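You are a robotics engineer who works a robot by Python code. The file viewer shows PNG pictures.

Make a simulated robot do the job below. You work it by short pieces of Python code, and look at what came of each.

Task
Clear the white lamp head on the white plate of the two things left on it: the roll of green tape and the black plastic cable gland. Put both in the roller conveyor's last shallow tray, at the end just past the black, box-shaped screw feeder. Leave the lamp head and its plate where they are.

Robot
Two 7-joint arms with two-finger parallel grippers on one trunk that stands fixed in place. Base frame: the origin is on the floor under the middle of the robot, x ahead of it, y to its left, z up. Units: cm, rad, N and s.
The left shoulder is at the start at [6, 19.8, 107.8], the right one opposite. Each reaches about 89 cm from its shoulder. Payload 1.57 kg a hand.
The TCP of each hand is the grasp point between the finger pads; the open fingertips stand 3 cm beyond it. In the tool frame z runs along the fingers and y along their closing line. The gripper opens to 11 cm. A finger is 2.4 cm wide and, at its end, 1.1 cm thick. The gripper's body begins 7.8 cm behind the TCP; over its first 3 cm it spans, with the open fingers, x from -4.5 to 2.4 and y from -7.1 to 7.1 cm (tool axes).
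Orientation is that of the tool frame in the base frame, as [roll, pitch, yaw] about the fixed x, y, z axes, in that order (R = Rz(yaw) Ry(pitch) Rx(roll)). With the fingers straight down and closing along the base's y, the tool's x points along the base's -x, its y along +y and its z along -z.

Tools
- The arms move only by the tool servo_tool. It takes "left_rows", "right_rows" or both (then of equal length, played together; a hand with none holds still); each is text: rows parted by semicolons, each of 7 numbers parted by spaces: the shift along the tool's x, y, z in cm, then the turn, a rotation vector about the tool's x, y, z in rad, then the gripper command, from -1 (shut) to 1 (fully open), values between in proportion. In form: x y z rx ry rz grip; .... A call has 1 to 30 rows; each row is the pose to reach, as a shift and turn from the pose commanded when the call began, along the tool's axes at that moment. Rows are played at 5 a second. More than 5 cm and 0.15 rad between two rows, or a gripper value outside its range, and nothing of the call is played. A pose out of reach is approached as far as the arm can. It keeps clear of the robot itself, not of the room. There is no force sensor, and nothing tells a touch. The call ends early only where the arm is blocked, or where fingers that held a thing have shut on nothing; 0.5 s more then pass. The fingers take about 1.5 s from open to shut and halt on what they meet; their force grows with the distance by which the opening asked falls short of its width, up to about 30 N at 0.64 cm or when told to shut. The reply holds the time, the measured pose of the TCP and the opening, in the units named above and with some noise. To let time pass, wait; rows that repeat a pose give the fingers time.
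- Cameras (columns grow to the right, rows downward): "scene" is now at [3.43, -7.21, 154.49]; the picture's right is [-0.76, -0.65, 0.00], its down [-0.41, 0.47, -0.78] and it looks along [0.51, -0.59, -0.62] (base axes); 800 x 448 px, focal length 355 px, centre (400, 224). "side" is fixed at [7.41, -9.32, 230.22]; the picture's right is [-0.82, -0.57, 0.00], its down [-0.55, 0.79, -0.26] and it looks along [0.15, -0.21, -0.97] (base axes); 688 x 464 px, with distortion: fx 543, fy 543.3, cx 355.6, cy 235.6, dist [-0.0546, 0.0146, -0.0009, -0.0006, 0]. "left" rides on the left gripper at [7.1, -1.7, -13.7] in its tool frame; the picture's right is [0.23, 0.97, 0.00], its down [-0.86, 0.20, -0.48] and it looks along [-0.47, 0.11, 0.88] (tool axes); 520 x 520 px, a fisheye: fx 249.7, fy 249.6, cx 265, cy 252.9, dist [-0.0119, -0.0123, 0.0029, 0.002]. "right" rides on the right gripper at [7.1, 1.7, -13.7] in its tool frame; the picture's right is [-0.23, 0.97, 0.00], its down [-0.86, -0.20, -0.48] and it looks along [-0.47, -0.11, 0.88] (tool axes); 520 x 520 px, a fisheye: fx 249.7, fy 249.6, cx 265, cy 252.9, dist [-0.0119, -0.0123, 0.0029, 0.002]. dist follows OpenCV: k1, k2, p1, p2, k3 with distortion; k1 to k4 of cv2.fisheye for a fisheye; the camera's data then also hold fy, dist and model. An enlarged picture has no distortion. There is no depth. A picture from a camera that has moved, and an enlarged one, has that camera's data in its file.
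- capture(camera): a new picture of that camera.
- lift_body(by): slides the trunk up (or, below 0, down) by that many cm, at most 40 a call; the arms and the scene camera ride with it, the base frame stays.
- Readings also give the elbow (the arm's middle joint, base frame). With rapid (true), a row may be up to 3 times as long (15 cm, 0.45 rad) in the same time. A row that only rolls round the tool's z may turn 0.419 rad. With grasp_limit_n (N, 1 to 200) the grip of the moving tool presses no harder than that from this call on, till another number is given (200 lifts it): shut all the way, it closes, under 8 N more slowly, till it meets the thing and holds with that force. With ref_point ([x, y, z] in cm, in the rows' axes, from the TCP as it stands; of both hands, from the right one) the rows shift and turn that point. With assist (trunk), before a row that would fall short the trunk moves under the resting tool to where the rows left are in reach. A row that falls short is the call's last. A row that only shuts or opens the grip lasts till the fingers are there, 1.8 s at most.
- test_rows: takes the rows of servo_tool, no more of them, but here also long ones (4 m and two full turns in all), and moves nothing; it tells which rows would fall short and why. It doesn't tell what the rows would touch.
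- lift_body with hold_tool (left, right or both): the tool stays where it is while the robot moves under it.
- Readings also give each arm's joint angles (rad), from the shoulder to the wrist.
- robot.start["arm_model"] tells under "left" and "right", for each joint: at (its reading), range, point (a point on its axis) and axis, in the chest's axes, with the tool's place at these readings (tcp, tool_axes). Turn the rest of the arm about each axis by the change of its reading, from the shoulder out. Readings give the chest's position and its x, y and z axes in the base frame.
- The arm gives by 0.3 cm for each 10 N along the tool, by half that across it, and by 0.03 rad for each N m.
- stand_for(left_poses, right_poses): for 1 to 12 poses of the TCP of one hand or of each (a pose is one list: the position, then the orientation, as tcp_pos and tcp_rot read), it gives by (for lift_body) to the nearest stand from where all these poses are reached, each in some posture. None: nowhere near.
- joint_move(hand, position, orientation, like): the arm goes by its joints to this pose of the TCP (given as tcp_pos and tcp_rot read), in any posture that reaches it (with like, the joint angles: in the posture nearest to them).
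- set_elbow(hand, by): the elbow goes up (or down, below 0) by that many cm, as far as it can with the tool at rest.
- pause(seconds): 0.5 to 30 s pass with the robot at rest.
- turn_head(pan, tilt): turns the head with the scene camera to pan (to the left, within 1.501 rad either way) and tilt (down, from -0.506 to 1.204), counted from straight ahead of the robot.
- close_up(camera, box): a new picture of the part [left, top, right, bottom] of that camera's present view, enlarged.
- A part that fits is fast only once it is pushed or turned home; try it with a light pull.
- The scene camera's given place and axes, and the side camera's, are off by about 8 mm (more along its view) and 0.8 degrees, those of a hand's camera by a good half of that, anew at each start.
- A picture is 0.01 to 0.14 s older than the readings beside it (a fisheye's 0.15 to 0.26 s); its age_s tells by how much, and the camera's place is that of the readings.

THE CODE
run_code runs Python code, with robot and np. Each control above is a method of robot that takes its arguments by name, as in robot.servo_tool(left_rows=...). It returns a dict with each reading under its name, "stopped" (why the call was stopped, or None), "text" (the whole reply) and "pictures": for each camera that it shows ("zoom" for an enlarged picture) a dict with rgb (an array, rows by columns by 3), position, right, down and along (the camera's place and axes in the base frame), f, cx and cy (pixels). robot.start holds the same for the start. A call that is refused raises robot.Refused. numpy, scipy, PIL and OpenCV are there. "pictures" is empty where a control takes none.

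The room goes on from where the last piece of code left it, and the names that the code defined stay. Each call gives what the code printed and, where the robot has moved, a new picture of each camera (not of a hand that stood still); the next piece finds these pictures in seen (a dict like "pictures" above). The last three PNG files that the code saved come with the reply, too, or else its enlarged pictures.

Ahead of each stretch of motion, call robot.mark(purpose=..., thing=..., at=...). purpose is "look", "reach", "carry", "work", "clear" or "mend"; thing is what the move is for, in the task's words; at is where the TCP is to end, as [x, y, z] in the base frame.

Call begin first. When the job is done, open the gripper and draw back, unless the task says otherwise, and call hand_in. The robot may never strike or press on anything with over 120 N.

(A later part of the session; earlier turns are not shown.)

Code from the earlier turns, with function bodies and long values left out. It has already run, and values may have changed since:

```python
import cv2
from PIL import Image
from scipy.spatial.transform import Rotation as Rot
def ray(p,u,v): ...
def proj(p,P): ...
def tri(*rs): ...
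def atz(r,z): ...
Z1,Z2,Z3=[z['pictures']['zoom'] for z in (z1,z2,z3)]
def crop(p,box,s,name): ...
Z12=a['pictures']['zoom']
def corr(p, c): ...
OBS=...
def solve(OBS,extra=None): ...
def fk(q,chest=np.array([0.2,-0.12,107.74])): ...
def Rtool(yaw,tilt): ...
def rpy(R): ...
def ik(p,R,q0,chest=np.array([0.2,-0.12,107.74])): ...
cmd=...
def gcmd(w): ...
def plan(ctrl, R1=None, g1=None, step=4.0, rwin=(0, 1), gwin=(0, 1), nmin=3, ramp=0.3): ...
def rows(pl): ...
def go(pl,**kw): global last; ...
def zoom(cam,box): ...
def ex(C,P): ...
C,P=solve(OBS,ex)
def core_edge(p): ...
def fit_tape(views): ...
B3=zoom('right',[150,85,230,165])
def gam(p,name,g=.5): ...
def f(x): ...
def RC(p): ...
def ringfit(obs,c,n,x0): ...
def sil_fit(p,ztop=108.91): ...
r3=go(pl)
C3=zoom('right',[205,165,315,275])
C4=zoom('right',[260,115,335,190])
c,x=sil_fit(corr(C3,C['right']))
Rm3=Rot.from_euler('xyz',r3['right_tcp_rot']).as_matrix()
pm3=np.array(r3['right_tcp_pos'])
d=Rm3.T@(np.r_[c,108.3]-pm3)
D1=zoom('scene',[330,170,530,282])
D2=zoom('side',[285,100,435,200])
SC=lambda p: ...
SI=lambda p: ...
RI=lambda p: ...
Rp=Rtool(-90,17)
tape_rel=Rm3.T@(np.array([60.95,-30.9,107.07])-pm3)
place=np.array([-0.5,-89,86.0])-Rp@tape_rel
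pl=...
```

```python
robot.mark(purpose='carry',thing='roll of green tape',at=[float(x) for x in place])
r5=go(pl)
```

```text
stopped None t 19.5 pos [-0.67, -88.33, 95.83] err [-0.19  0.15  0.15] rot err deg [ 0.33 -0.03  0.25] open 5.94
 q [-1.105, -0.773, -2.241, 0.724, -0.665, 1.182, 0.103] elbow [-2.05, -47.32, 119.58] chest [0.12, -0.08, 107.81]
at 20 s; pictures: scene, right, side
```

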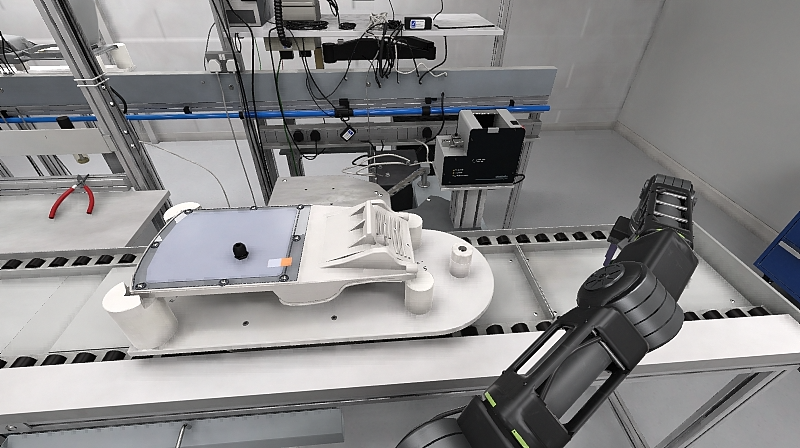

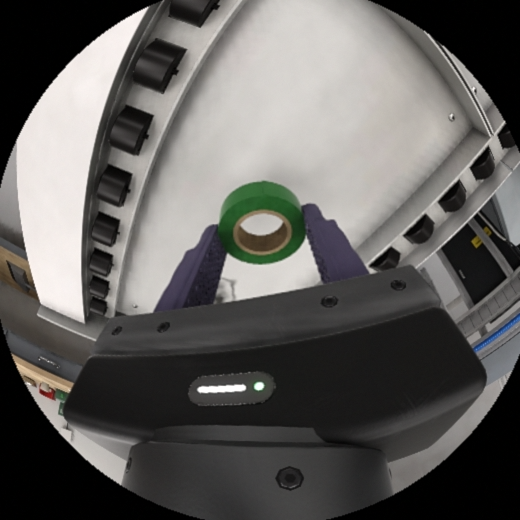

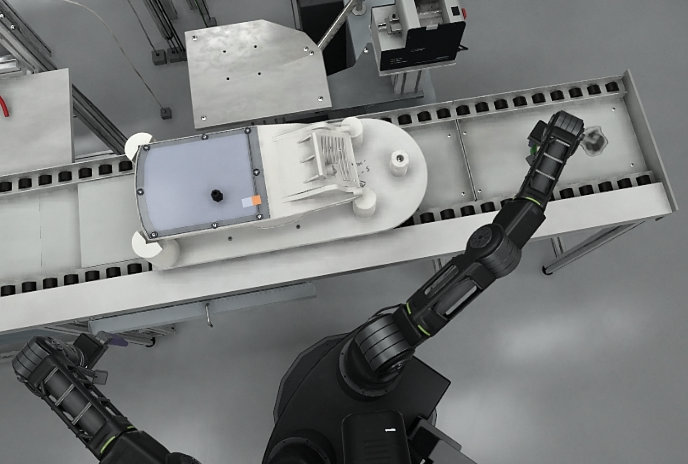

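```python
S5=dict(seen)
E1=zoom('right',[425,80,485,140]);E2=zoom('right',[110,280,160,330]);E3=zoom('right',[200,260,260,320])
E4=zoom('scene',[490,235,570,280]);E5=zoom('side',[200,181,232,209]);E6=zoom('scene',[210,233,270,267])
Image.fromarray(np.hstack([E1['rgb'],E2['rgb'],E3['rgb']])).save('e123.png')
gam(E4,'e4.png',1)
h=min(E5['rgb'].shape[0],E6['rgb'].shape[0])
gam({'rgb':np.hstack([E5['rgb'][:h],E6['rgb'][:h]])},'e56.png',.6)
```

```text
at 20 s; pictures: e123.png, e4.png, e56.png
```

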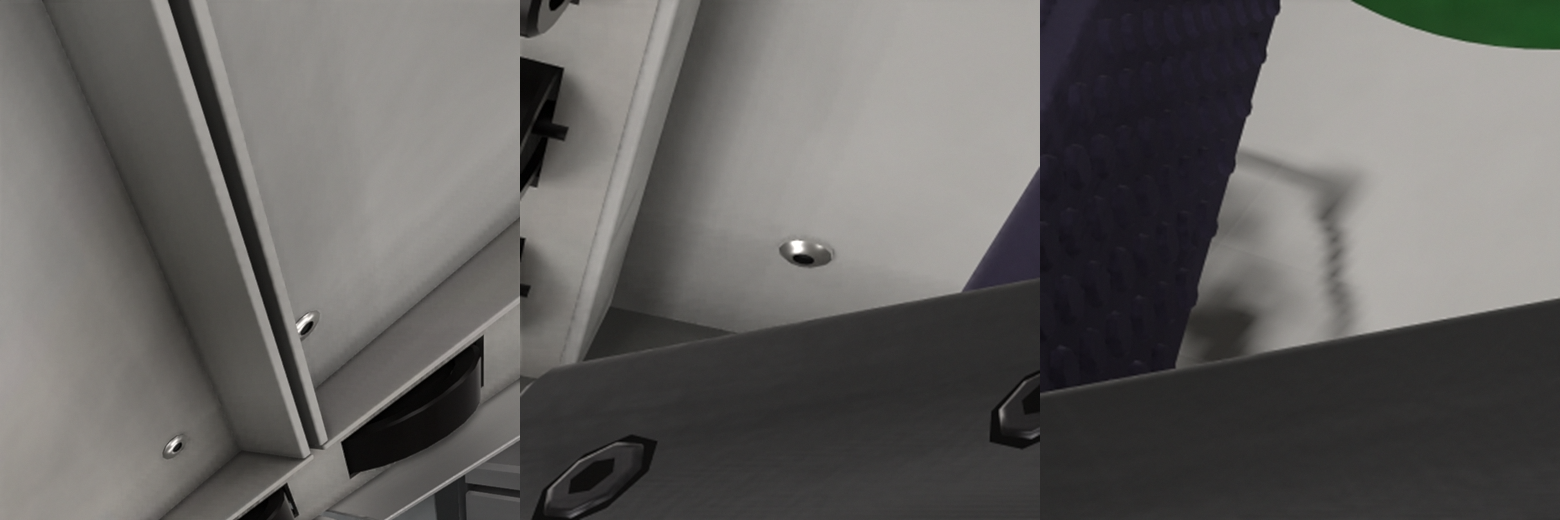

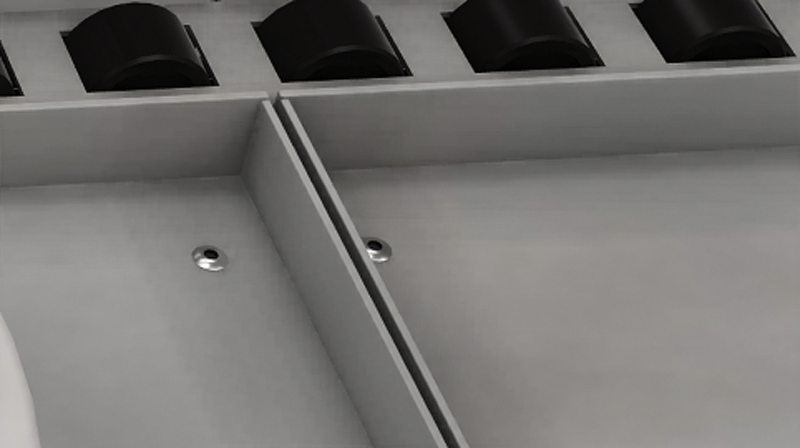

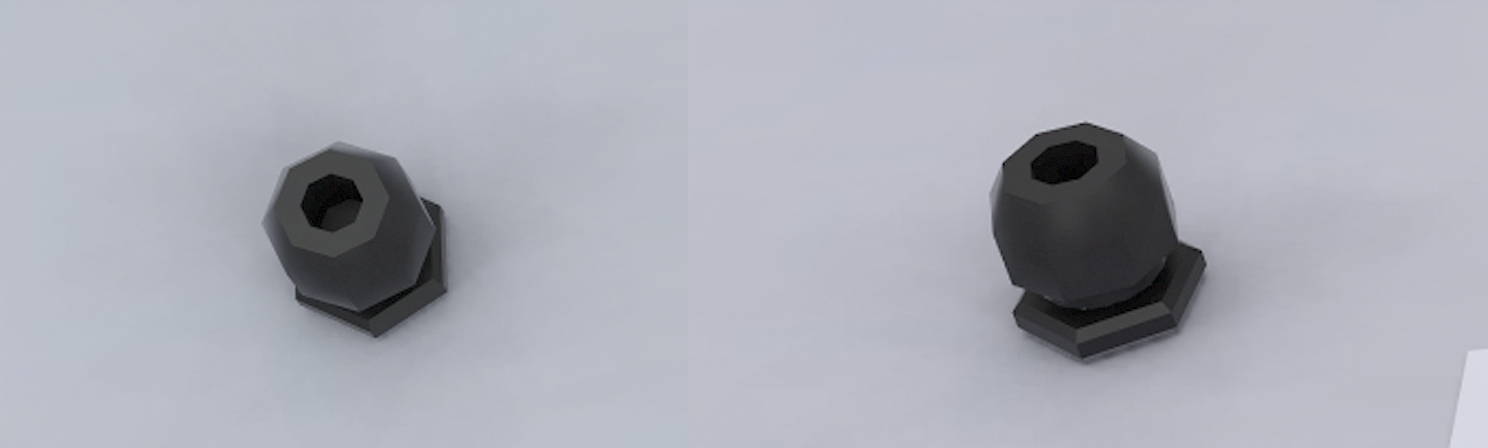

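```python
OBS['t2'].append(('right',E2,803-520,259))
OBS['t5']=[('right',E1,177,446),('side',Z2,100.5,205),('scene',E4,375,245)]
OBS['t6']=[('right',E1,308,324),('side',Z2,63,211),('scene',E4,210,254)]
OBS['stain']=[('right',E3,1345-1040,188),('side',Z2,369,214),('scene',Z3,432,228)]
OBS['g2']=[('side',E5,331.5,203),('scene',E6,1064.5-688,162),('right',B3,278.5,354.5),('right',C4,255.5,358)]
Cold,Pold=C,P
C,P=solve(OBS,lambda C,P:ex(C,P)+[(P[n][2]-P['t3'][2])/.15 for n in ('t5','t6')])
for n in ('t2','t5','t6','stain','g2'): print(n,tri(*[ray(corr(p,C[c]),u,v) for c,p,u,v in OBS[n]]),tri(*[ray(corr(p,Cold[c]),u,v) for c,p,u,v in OBS[n]]))
```

```text
cost 25.883249460598492
scene [ 0.19 -0.38 -1.74] [-0.16  0.73 -0.24]
side [-0.05  0.1   0.53] [ 0.22  0.2  -0.12]
right [ 0.27  0.45 -0.16] [ 0.3   0.01 -0.  ]
left [-0.33 -0.16  0.26] [ 0.1  -0.09 -0.24]
scrRM [ 54.62 -35.82 107.38] [0.08 0.09 0.18]
scrLM [ 74.5  -15.88 107.32] [0.15 0.09 0.17]
scrNL [ 64.89  -9.61 107.3 ] [0.11 0.09 0.15]
pC [ 68.98  -7.98 106.58] [0.15 0.1  0.17]
pl1 [ 53.68 -20.07  95.1 ] [0.16 0.1  0.24]
pl2 [ 41.04 -32.45  95.42] [0.12 0.16 0.29]
t1 [ -11.62 -116.43   86.71] [0.18 0.25 0.2 ]
t2 [ -24.32 -103.74   86.84] [0.19 0.21 0.2 ]
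t3 [  7.83 -71.58  86.69] [0.12 0.13 0.18]
t4 [ 11.15 -68.16  86.67] [0.11 0.17 0.25]
e1 [  -8.33 -125.72   93.16] [0.19 0.44 0.39]
e2 [ -32.69 -101.18   91.28] [0.24 0.39 0.4 ]
gtop [ 65.92 -21.8  109.86] [0.15 0.07 0.2 ]
hex132 [ 64.95 -20.85 107.19] [0.14 0.07 0.21]
hex191 [ 64.65 -22.14 107.13] [0.15 0.07 0.21]
scrFR [ 63.13 -43.31 107.3 ] [0.13 0.15 0.24]
scrFL [ 80.99 -25.44 106.99] [0.23 0.1  0.22]
f1 [ 64.27 -25.35 113.57] [0.17 0.07 0.17]
f3 [ 62.63 -19.28 113.79] [0.13 0.07 0.15]
t5 [ 20.63 -84.32  86.66] [0.12 0.09 0.18]
t6 [ 23.95 -80.91  86.7 ] [0.12 0.09 0.17]
stain [  -6.83 -101.94   86.75] [0.15 0.33 0.31]
g2 [ 57.93 -25.45 110.13] [0.11 0.07 0.2 ]
t2 (array([ -24.29, -103.69,   86.9 ]), [0.01, 0.02, 0.01]) (array([ -23.48, -102.93,   87.24]), [0.07, 0.42, 0.36])
t5 (array([ 20.63, -84.3 ,  86.65]), [0.04, 0.05, 0.02]) (array([ 21.21, -84.62,  85.81]), [0.14, 0.22, 0.1])
t6 (array([ 23.95, -80.91,  86.7 ]), [0.0, 0.03, 0.02]) (array([ 24.53, -81.14,  85.95]), [0.06, 0.12, 0.09])
stain (array([  -6.83, -101.92,   86.78]), [0.02, 0.02, 0.02]) (array([  -6.29, -101.1 ,   87.24]), [0.4, 0.14, 0.39])
g2 (array([ 58.01, -25.47, 110.07]), [0.12, 0.02, 0.07, 0.06]) (array([ 58.17, -25.5 , 110.01]), [0.21, 0.06, 0.11, 0.16])
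at 20 s; pictures: none, as the robot has not moved
```

```python
place=np.array([-0.5,-89,86.5])-Rp@tape_rel
robot.mark(purpose='carry',thing='roll of green tape',at=[float(x) for x in place])
pl=plan([place+[0,0,-.15]],Rp,-1,step=1.6,ramp=.4)
r6=go(pl)
F1=zoom('right',[185,145,335,295])
```

```text
stopped None t 20.8 pos [-0.68, -88.45, 90.22] err [-0.2   0.03  0.19] rot err deg [0.27 0.03 0.17] open 5.94
 q [-1.068, -0.855, -2.166, 0.803, -0.782, 1.086, 0.159] elbow [-3.31, -47.51, 117.41] chest [0.12, -0.07, 107.79]
at 21 s; pictures: scene, right, side, 058_zoom.png
```

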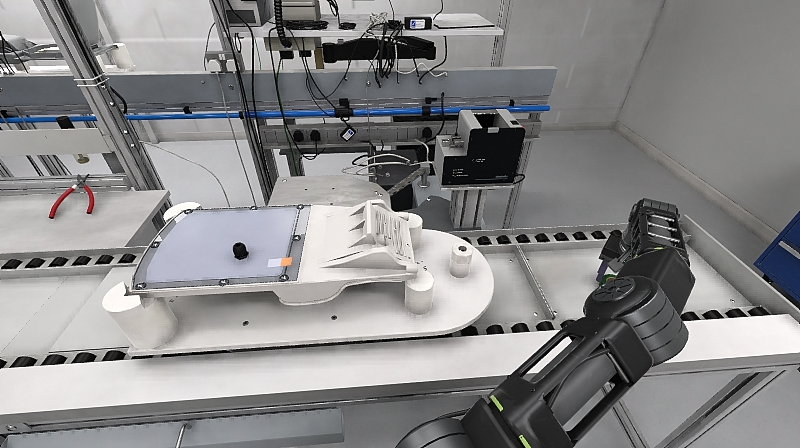

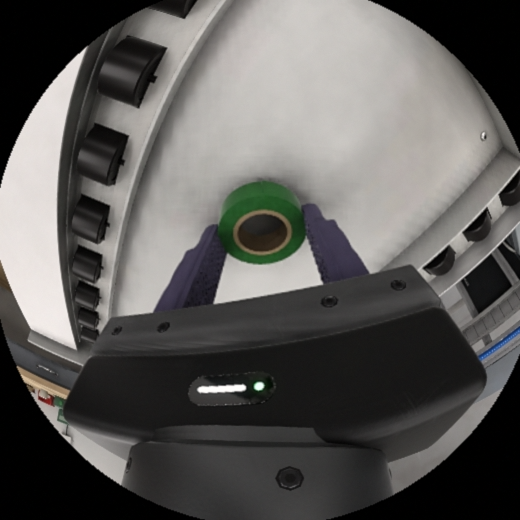

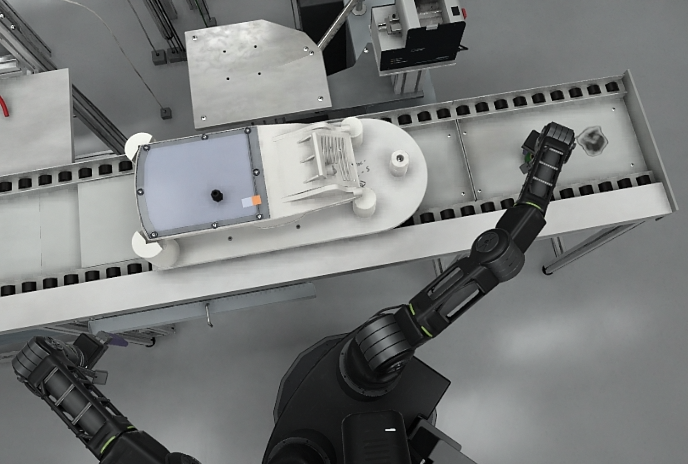

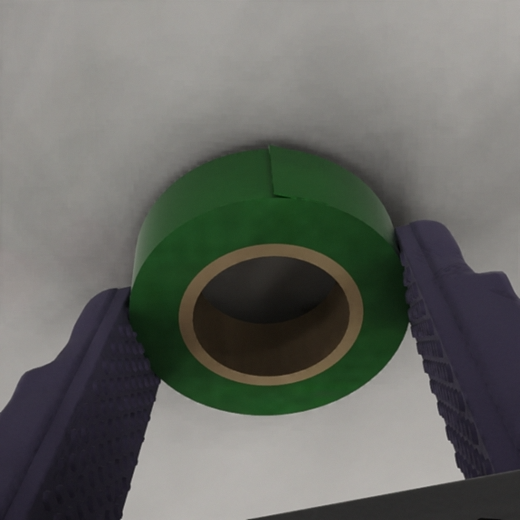

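```python
robot.mark(purpose='clear',thing='roll of green tape',at=[float(x) for x in place])
r7=go([(cmd['p'],cmd['R'],gcmd(8.4))])
F2=zoom('right',[185,145,335,295])
for p in (F1,F2): print(cv2.fitEllipse(core_edge(p)[0].astype(np.float32)),p['f'])
Rg=Rtool(-27,14)
gl=np.array([58.08,-25.46,107.1])
grasp=gl+[0,0,1.7]-1.95*Rg[:,2];pre=grasp-5.5*Rg[:,2];print(grasp,pre)
pl=plan([cmd['p']+[0,0.3,12],[11,-79,115],[34,-59,120],[53,-33,120],pre],Rg,gcmd(5.5),step=4.8,rwin=(.12,.95),gwin=(.3,.6),ramp=.14)
print(len(pl));print(robot.test_rows(right_rows=rows(pl+[(grasp,Rg,0)]))['text'])
for p,R,g in pl: print(p,p+3*R[:,2])
```

```text
stopped None t 21.7 pos [-0.64, -88.31, 90.18] err [-0.16  0.17  0.15] rot err deg [-0.13 -0.2   0.24] open 8.43
 q [-1.058, -0.852, -2.162, 0.82, -0.778, 1.07, 0.162] elbow [-3.55, -47.64, 117.65] chest [0.12, -0.09, 107.78]
((270.4643249511719, 314.20294189453125), (143.1879119873047, 187.2515106201172), 85.13043975830078) 779.9
((269.2598876953125, 319.3979187011719), (142.61537170410156, 187.99249267578125), 84.82941436767578) 779.9
[ 57.66 -25.25 110.69] [ 56.47 -24.64 116.03]
24
every row is in reach
[ -0.46 -88.42  91.46] [ -0.46 -89.3   88.59]
[ -0.28 -88.22  94.28] [ -0.28 -89.1   91.42]
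[  0.36 -87.62  98.42] [  0.36 -88.49  95.55]
[  1.73 -86.46 102.79] [  1.74 -87.33  99.92]
[  3.82 -84.75 106.66] [  3.87 -85.61 103.79]
[  6.54 -82.56 109.84] [  6.64 -83.41 106.97]
[  9.64 -80.   112.33] [  9.79 -80.84 109.46]
[ 12.94 -77.22 114.26] [ 13.14 -78.04 111.38]
[ 16.36 -74.31 115.73] [ 16.61 -75.1  112.85]
[ 19.84 -71.31 116.85] [ 20.13 -72.08 113.96]
[ 23.36 -68.25 117.68] [ 23.69 -69.   114.8 ]
[ 26.81 -65.08 118.36] [ 27.18 -65.8  115.47]
[ 30.15 -61.79 118.92] [ 30.56 -62.47 116.03]
[ 33.39 -58.37 119.36] [ 33.84 -59.02 116.47]
[ 36.52 -54.83 119.69] [ 37.   -55.45 116.79]
[ 39.53 -51.19 119.9 ] [ 40.05 -51.77 117.  ]
[ 42.43 -47.45 119.99] [ 42.97 -47.99 117.09]
[ 45.21 -43.62 119.97] [ 45.78 -44.12 117.06]
[ 47.91 -39.74 119.75] [ 48.5  -40.19 116.84]
[ 50.48 -35.8  119.28] [ 51.1  -36.21 116.38]
[ 52.89 -31.8  118.51] [ 53.52 -32.16 115.6 ]
[ 54.82 -28.22 117.47] [ 55.47 -28.55 114.56]
[ 55.96 -25.83 116.56] [ 56.61 -26.16 113.65]
[ 56.47 -24.64 116.03] [ 57.12 -24.97 113.12]
at 22 s; pictures: scene, right, side, 061_zoom.png
```

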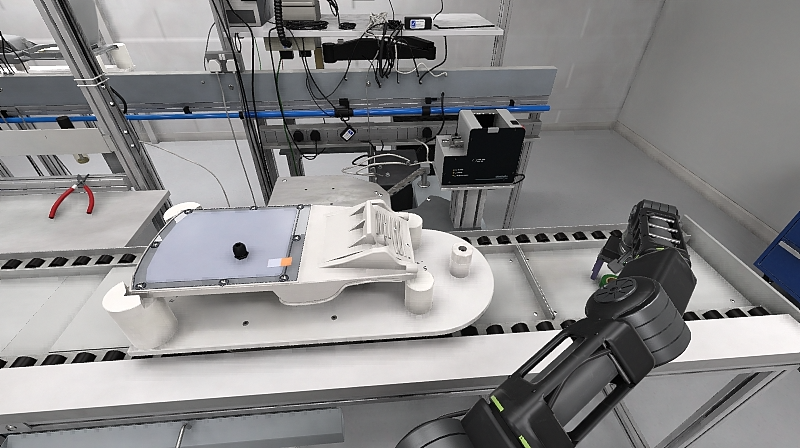

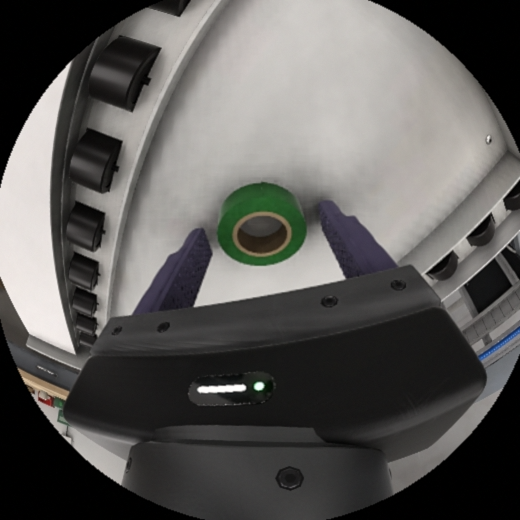

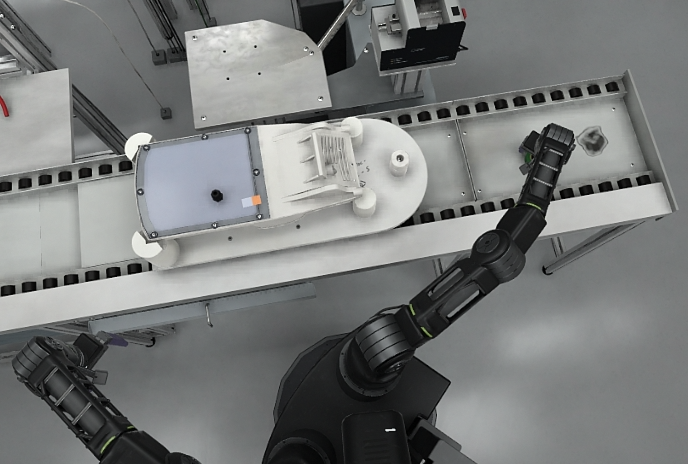

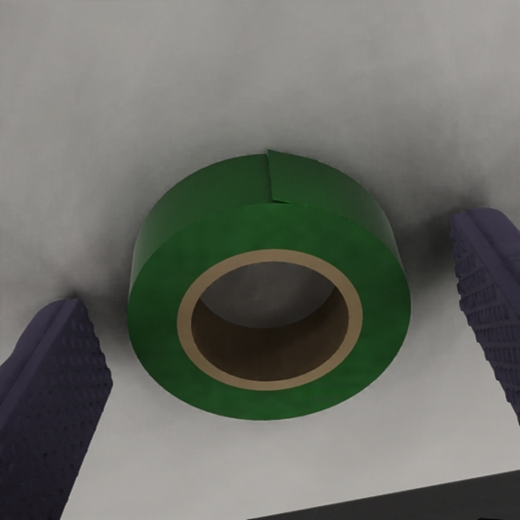

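```python
robot.mark(purpose='reach',thing='black plastic cable gland',at=[float(x) for x in grasp])
pre=grasp-4.2*Rg[:,2]
pl=plan([cmd['p']+[0,0.3,12],[11,-79,115],[34,-59,120],[50,-37,120],grasp-8*Rg[:,2],pre],Rg,gcmd(5.5),step=4.8,rwin=(.12,.93),gwin=(.3,.6),ramp=.17)
print(len(pl))
r8=go(pl)
G1=zoom('right',[200,150,330,280])
```

```text
25
stopped None t 27.9 pos [56.84, -24.87, 114.85] err [ 0.09 -0.09  0.08] rot err deg [-0.17 -0.02  0.12] open 5.55
 q [-1.058, 0.702, -1.473, 1.346, 0.325, 1.33, 0.162] elbow [18.96, -13.24, 135.16] chest [0.22, 0.13, 107.69]
at 28 s; pictures: scene, right, side, 065_zoom.png
```

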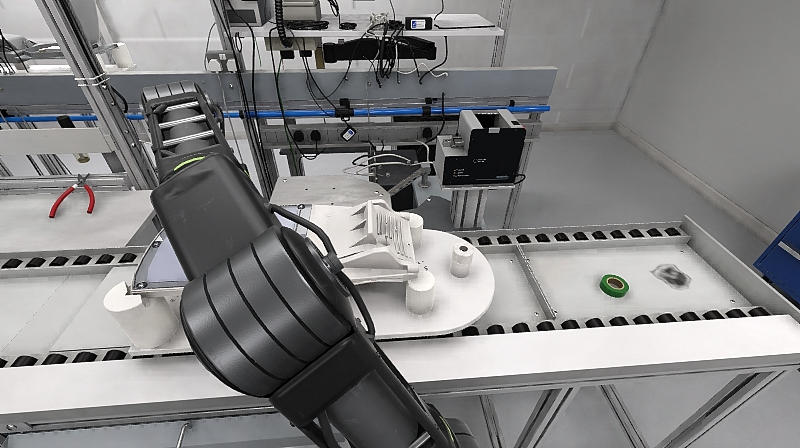

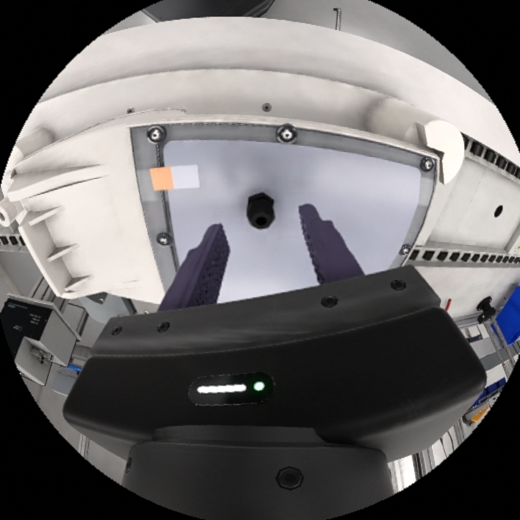

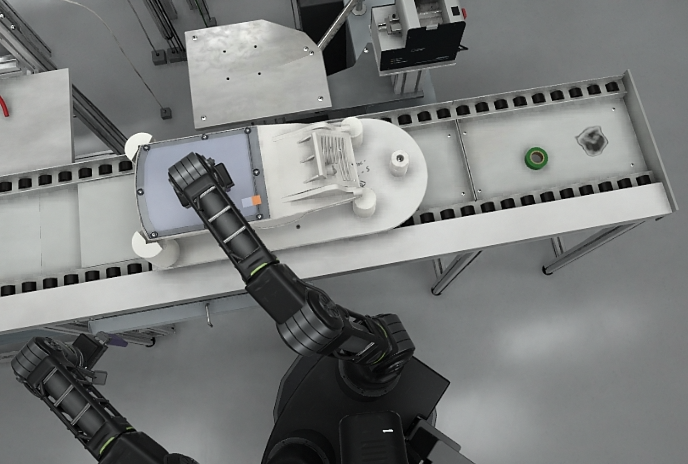

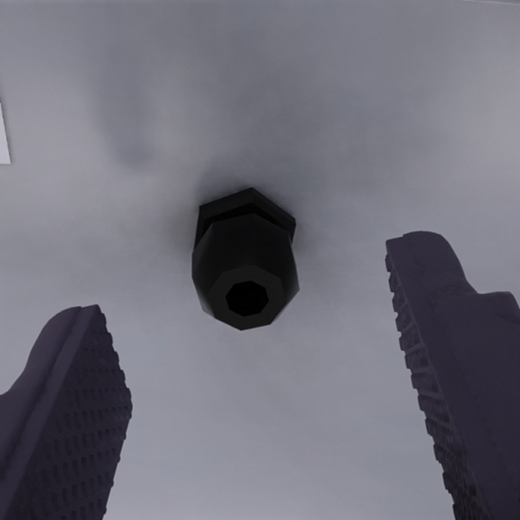

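```python
Rm8=Rot.from_euler('xyz',r8['right_tcp_rot']).as_matrix();pm8=np.array(r8['right_tcp_pos'])
for Cx in (Cold,C):
    p=corr(G1,Cx['right'])
    for z in (109.8,110.0):
        X=atz(ray(p,247,298.5),z);print(X,Rm8.T@(X-[0,0,1.05]-pm8))
    print('tri',tri(ray(p,247,298.5),*[ray(corr(q_,Cx[c]),u,v) for c,q_,u,v in OBS['g2']]))
    # finger corners: meet the ray with the pad's plane
    for uv,y in [((98,305),-2.8),((132,405),-2.78),((386,239),2.85)]:
        o,d=ray(p,*uv);o=Rm8.T@(o-pm8);d=Rm8.T@d
        print('  corner',o+d*(y-o[1])/d[1],o+d*(2.95-o[2])/d[2])
    print(ringfit([(p,251,213),(p,211,222),(p,287,231),(p,192,256)],atz(ray(p,247,298.5),109.9),8,[1.3,108.3]),ringfit([(p,251,187),(p,199,206),(p,296,221)],atz(ray(p,247,298.5),109.9),6,[1.3,107.2]))
```

```text
[ 58.27 -25.74 109.8 ] [-0.13 -0.12  6.32]
[ 58.15 -25.66 110.  ] [-0.05 -0.09  6.09]
tri (array([ 58.11, -25.5 , 110.1 ]), [0.11, 0.22, 0.08, 0.11, 0.14])
  corner [ 0.99 -2.8   3.11] [ 1.04 -2.76  2.95]
  corner [-1.28 -2.78  3.02] [-1.24 -2.76  2.95]
  corner [1.7  2.85 1.12] [1.07 2.97 2.95]
(array([  1.24, 108.33]), np.float64(42.203148298488294), np.float64(0.0010065787939943535)) (array([  1.36, 107.37]), np.float64(9.59668175343623), np.float64(0.0012644438482570495))
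[ 58.19 -25.67 109.8 ] [-0.04 -0.08  6.3 ]
[ 58.08 -25.58 110.  ] [ 0.05 -0.06  6.07]
tri (array([ 57.99, -25.48, 110.12]), [0.05, 0.12, 0.04, 0.07, 0.06])
  corner [ 1.06 -2.8   3.11] [ 1.12 -2.75  2.95]
  corner [-1.23 -2.78  3.04] [-1.18 -2.76  2.95]
  corner [2.03 2.85 0.31] [1.14 3.02 2.95]
(array([  1.25, 108.31]), np.float64(42.17085354339564), np.float64(0.0009257484105731442)) (array([  1.37, 107.32]), np.float64(9.604776537422438), np.float64(0.0012051685902764663))
at 28 s; pictures: none, as the robot has not moved
```

```python
tgt=cmd['p']+Rg@[0,-.1,4.2]
robot.mark(purpose='reach',thing='black plastic cable gland',at=[float(x) for x in tgt])
r9=go(plan([tgt],Rg,gcmd(4.8),step=1.3,ramp=.4))
G2=zoom('right',[205,175,325,295])
```

```text
stopped None t 29.4 pos [57.62, -25.32, 110.92] err [0.01 0.01 0.23] rot err deg [ 0.09 -0.15  0.19] open 4.82
 q [-1.025, 0.716, -1.429, 1.433, 0.346, 1.22, 0.143] elbow [19.81, -12.85, 134.63] chest [0.23, 0.13, 107.69]
at 29 s; pictures: scene, right, side, 068_zoom.png
```

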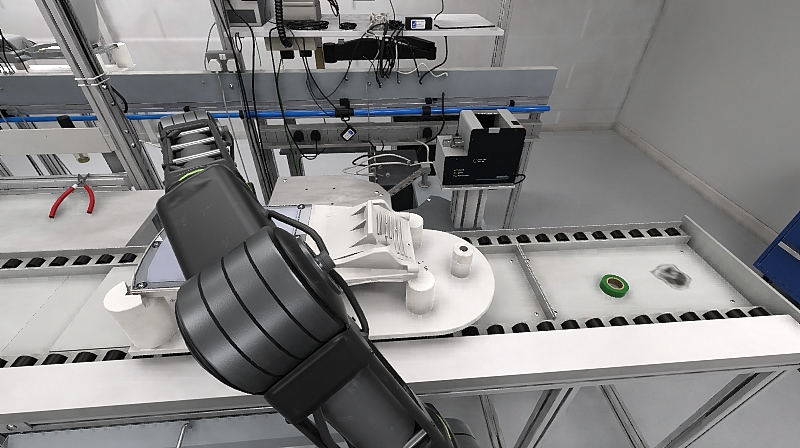

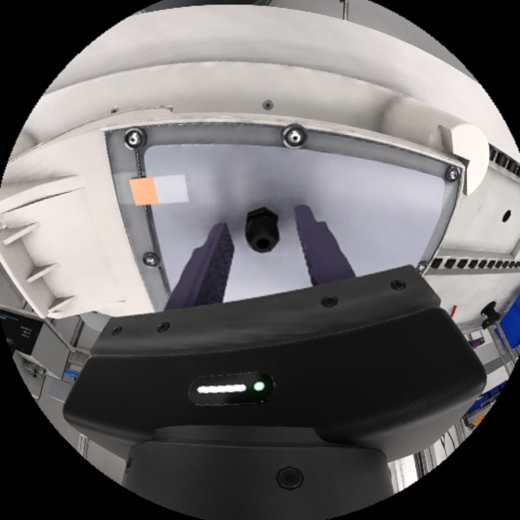

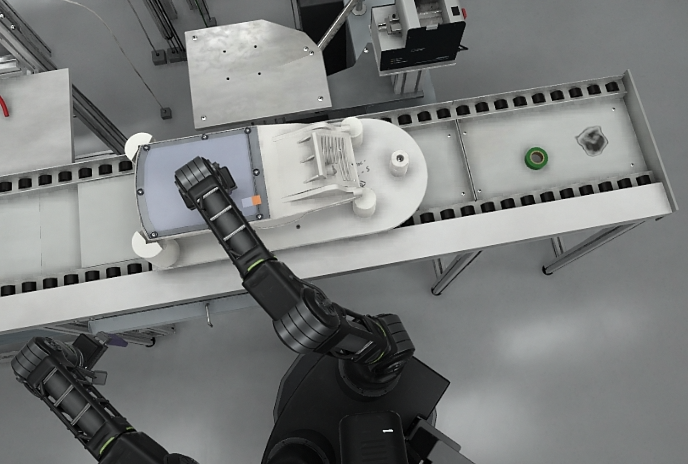

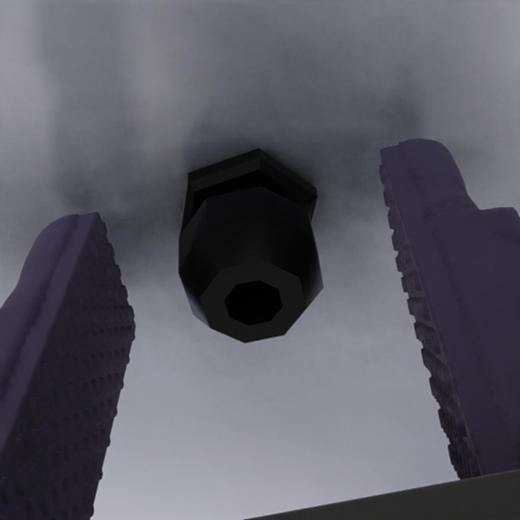

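```python
Rm9=Rot.from_euler('xyz',r9['right_tcp_rot']).as_matrix();pm9=np.array(r9['right_tcp_pos'])
for Cx in (Cold,C):
    p=corr(G2,Cx['right']);p1=corr(G1,Cx['right'])
    X,e=tri(ray(p,253.5,303),ray(p1,247,298.5));print(X,e,Rm9.T@(X-[0,0,1.05]-pm9))
    X=atz(ray(p,253.5,303),109.9);print(X,Rm9.T@(X-[0,0,1.05]-pm9))
    ang=lambda p,a,b:np.arccos(ray(p,*a)[1]@ray(p,*b)[1])
    a1=ang(p1,(199,206),(296,221));a2=ang(p,(188,173),(317,189));print(a1,a2,'dist for 2.30 wide',2.3/a1,2.3/a2)
    o,d=ray(p,252,181);print(o+d*2.3/a2,Rm9.T@(o+d*2.3/a2-pm9))
```

```text
[ 58.24 -25.66 109.89] [0.05, 0.05] [-0.18 -0.03  2.19]
[ 58.26 -25.61 109.9 ] [-0.18  0.02  2.18]
0.10468064604600483 0.125409687298403 dist for 2.30 wide 21.971587746881127 18.339891036705335
[ 57.82 -25.1  107.35] [0.79 0.28 3.48]
[ 57.97 -25.44 110.25] [0.05, 0.05] [0.07 0.05 1.75]
[ 58.23 -25.57 109.9 ] [-0.14  0.05  2.17]
0.1046805424774228 0.1254097251414864 dist for 2.30 wide 21.97160948507749 18.339885502541012
[ 57.7  -24.99 107.47] [0.92 0.32 3.32]
at 29 s; pictures: none, as the robot has not moved
```

```python
t2=cmd['p']+Rg@[0,0,.2]
r10=go([(t2,Rg,gcmd(4.0)),(t2,Rg,-1)],grasp_limit_n=7)
G3=zoom('right',[205,175,325,295])
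```

```text
stopped None t 31.6 pos [57.54, -25.32, 110.68] err [-0.12  0.04  0.18] rot err deg [-0.35  0.    0.13] open 2.29
 q [-1.028, 0.719, -1.429, 1.436, 0.34, 1.215, 0.145] elbow [19.83, -12.6, 134.49] chest [0.22, 0.14, 107.69]
at 32 s; pictures: scene, right, side, 071_zoom.png
```

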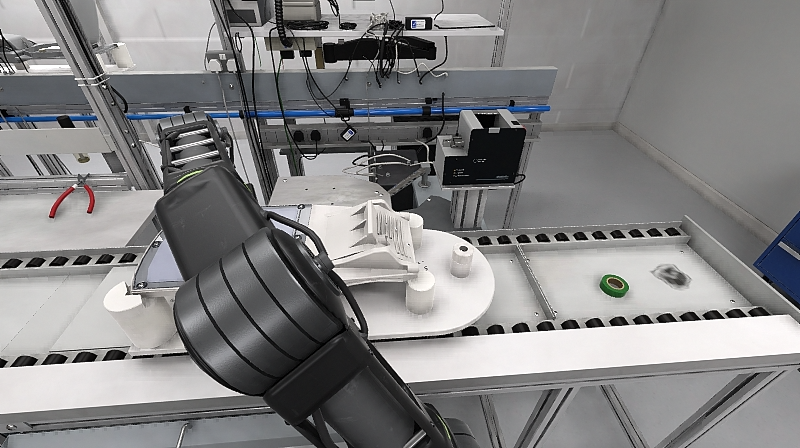

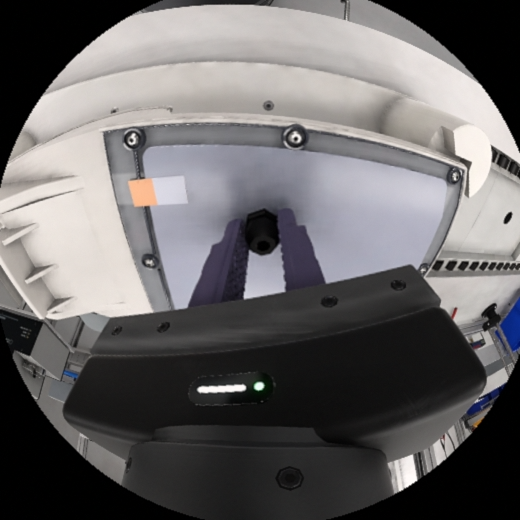

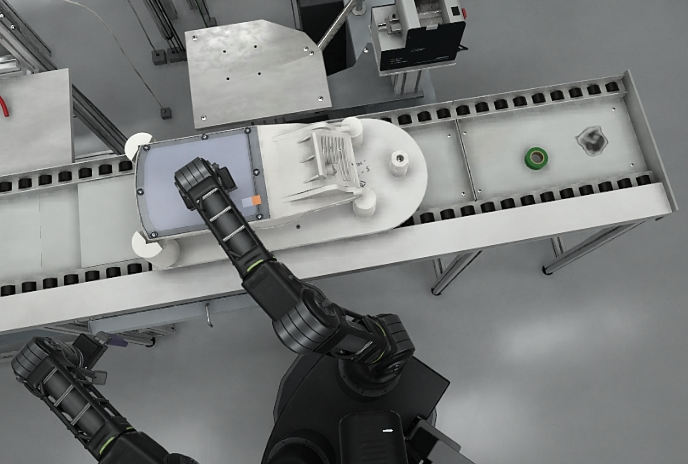

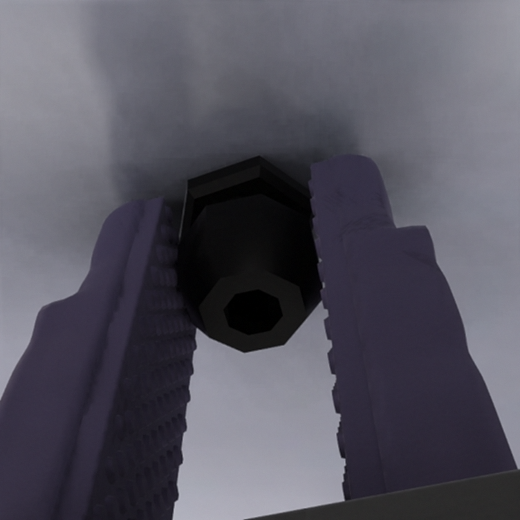

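```python
Rp2=Rtool(-88,14)
place2=np.array([8.7,-84.5,89.98])
pl=plan([cmd['p']+[-.4,0,5.5],[51,-36,120.5],[34,-59,120],[17,-76.5,115],place2+[.3,.3,14],place2+[0,0,.8]],Rp2,-1,step=4.7,rwin=(.05,.85),ramp=.19)
pl+=[(place2+[0,0,.25],Rp2,-1),(place2,Rp2,-1)]
t=robot.test_rows(right_rows=rows(pl))['text'];print(len(pl),t)
for p,R,g in pl: print(p)
if t.startswith('every row is in reach'):
    robot.mark(purpose='carry',thing='black plastic cable gland',at=[float(x) for x in place2])
    r11=go(pl)
    G4=zoom('right',[205,175,325,295]);G5=zoom('scene',[530,235,650,302])
```

```text
27 every row is in reach
[ 57.54 -25.42 111.66]
[ 57.12 -25.9  113.68]
[ 56.09 -27.44 116.11]
[ 54.29 -30.41 118.13]
[ 51.97 -34.12 119.31]
[ 49.45 -37.84 119.91]
[ 46.84 -41.54 120.19]
[ 44.18 -45.22 120.27]
[ 41.48 -48.87 120.21]
[ 38.73 -52.47 120.03]
[ 35.91 -56.01 119.72]
[ 33.02 -59.48 119.27]
[ 30.06 -62.86 118.68]
[ 27.03 -66.16 117.93]
[ 23.94 -69.35 117.  ]
[ 20.89 -72.47 115.77]
[ 17.92 -75.48 114.12]
[ 15.12 -78.28 111.91]
[ 12.65 -80.69 108.98]
[ 10.84 -82.43 105.22]
[  9.69 -83.53 100.98]
[  9.1  -84.11  97.06]
[  8.84 -84.37  94.02]
[  8.73 -84.47  91.93]
[  8.7  -84.5   90.78]
[  8.7  -84.5   90.23]
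[  8.7  -84.5   89.98]
stopped None t 37.4 pos [8.56, -84.44, 90.2] err [-0.14  0.06  0.22] rot err deg [-0.15 -0.15 -0.12] open 2.26
 q [-1.098, -0.723, -2.162, 1.075, -0.792, 1.038, 0.367] elbow [-1.27, -46.92, 121.07] chest [0.08, -0.11, 107.61]
at 37 s; pictures: scene, right, side, 075_zoom.png, 076_zoom.png
```

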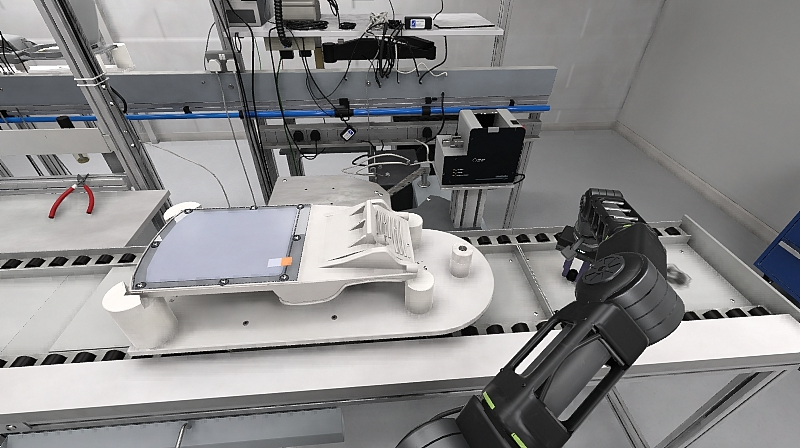

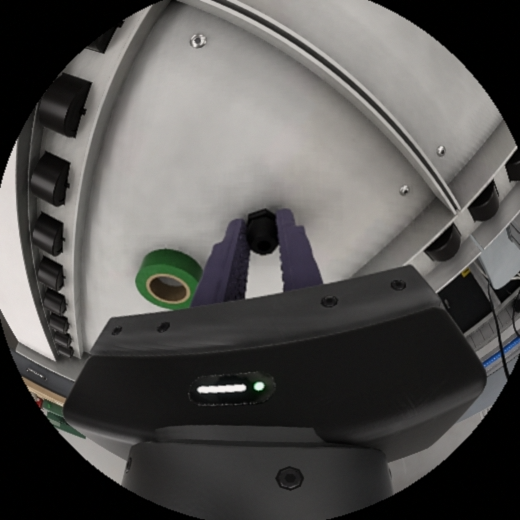

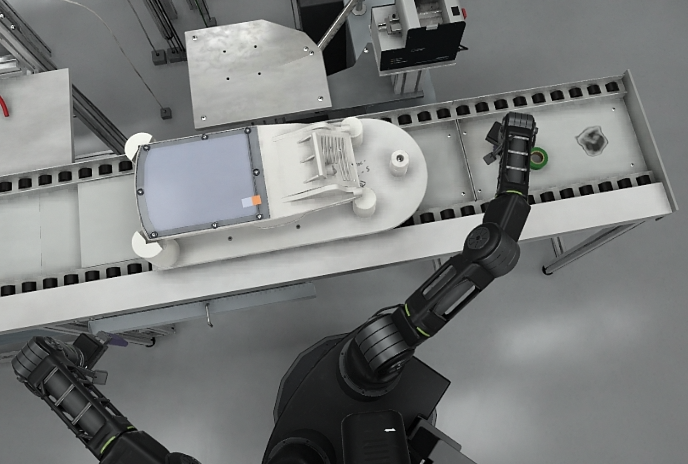

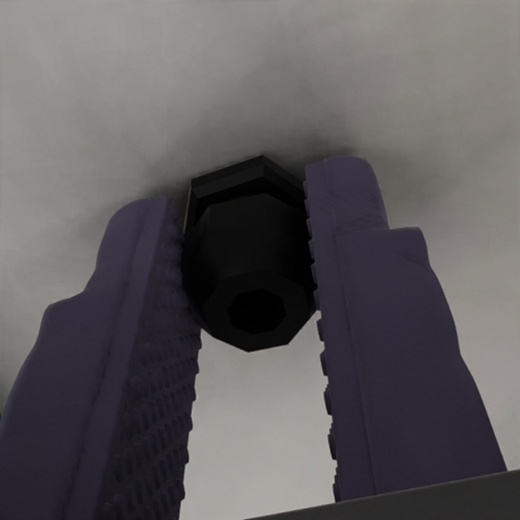

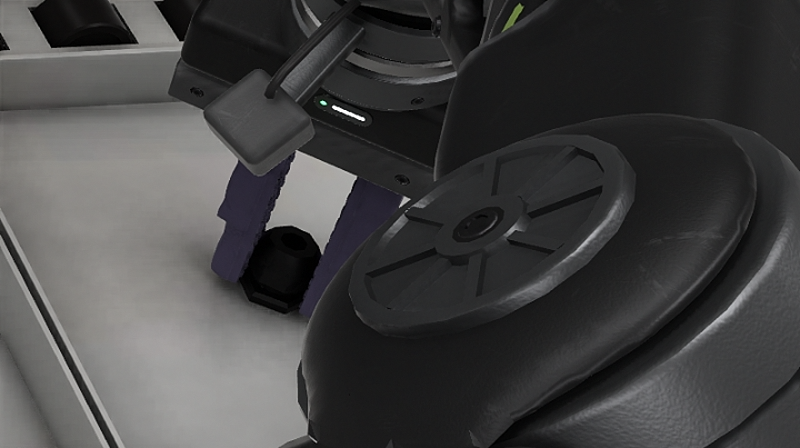

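```python
end=cmd['p']+[0,7,19]
robot.mark(purpose='clear',thing='black plastic cable gland',at=[float(x) for x in end])
first=[(cmd['p'],cmd['R'],gcmd(5))];cmd['g']=gcmd(5)
pl=first+plan([cmd['p']+[0,1,9],end],None,1,step=4,gwin=(.25,.8))
r12=go(pl)
H1=zoom('side',[440,70,688,237]);H2=zoom('scene',[500,215,740,349]);H3=zoom('side',[110,115,290,275])
```

```text
stopped None t 40.9 pos [8.69, -77.43, 109.07] err [-0.01  0.07  0.09] rot err deg [ 0.03 -0.25 -0.15] open 10.95
 q [-0.712, -0.305, -1.902, 1.194, -0.456, 1.257, 0.257] elbow [0.27, -38.46, 131.97] chest [0.05, -0.09, 107.69]
at 41 s; pictures: scene, right, side, 079_zoom.png, 080_zoom.png, 081_zoom.png
```

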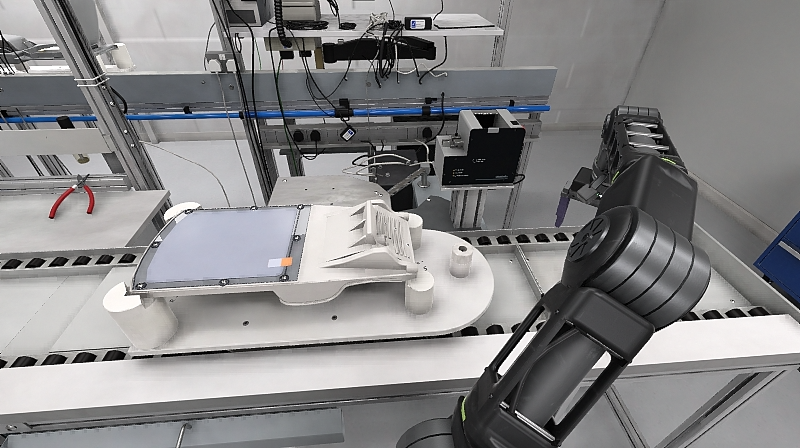

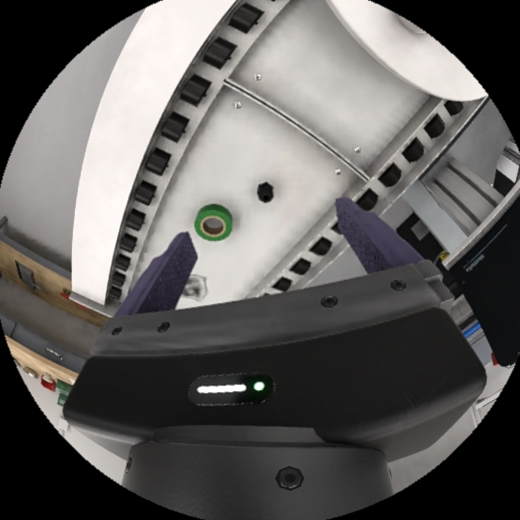

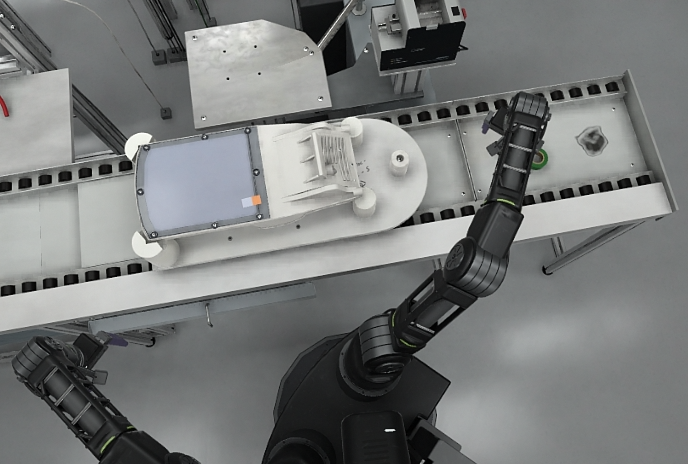

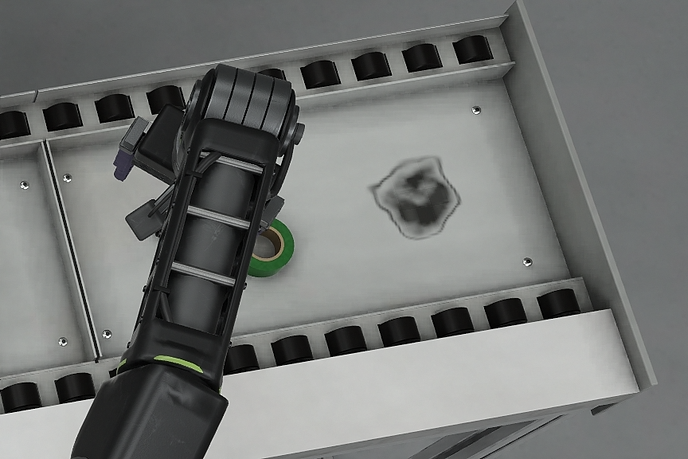

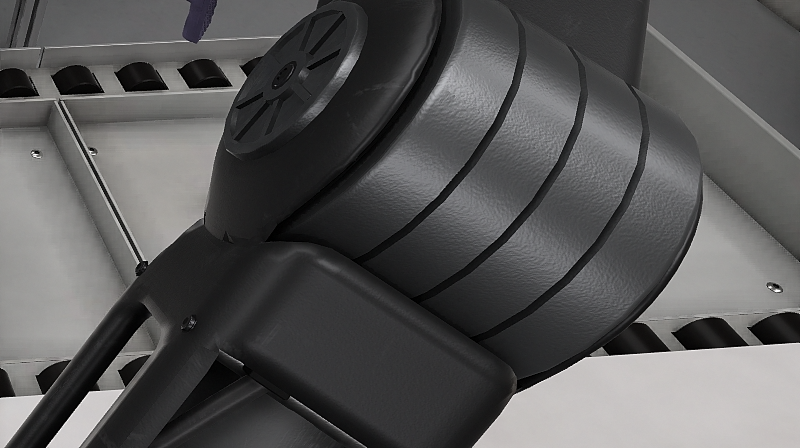

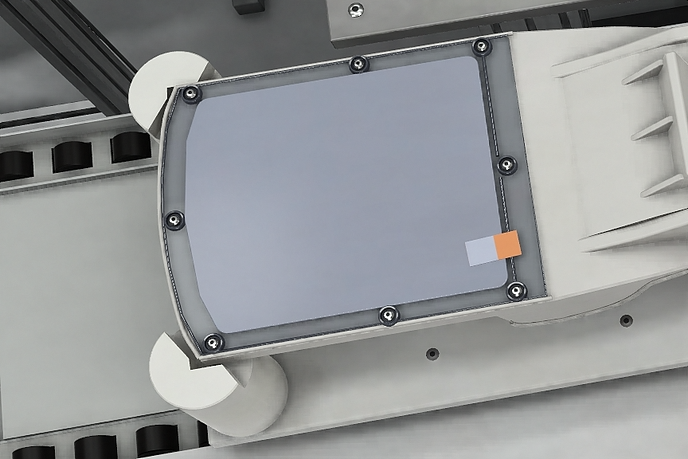

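```python
H4=zoom('right',[180,140,310,270])
```

```text
at 41 s; pictures: 083_zoom.png
```

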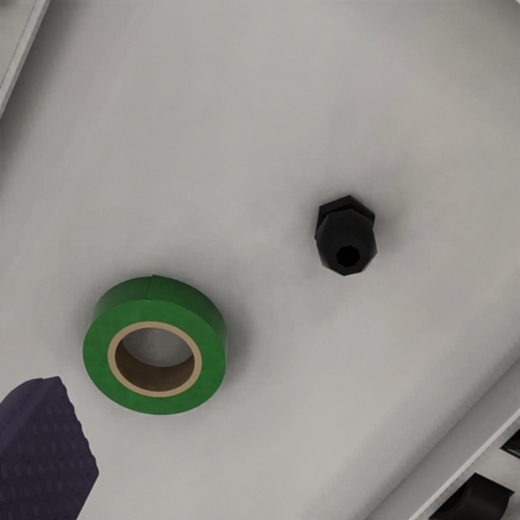

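Request:
hand_in()

```text
Handed in.
```

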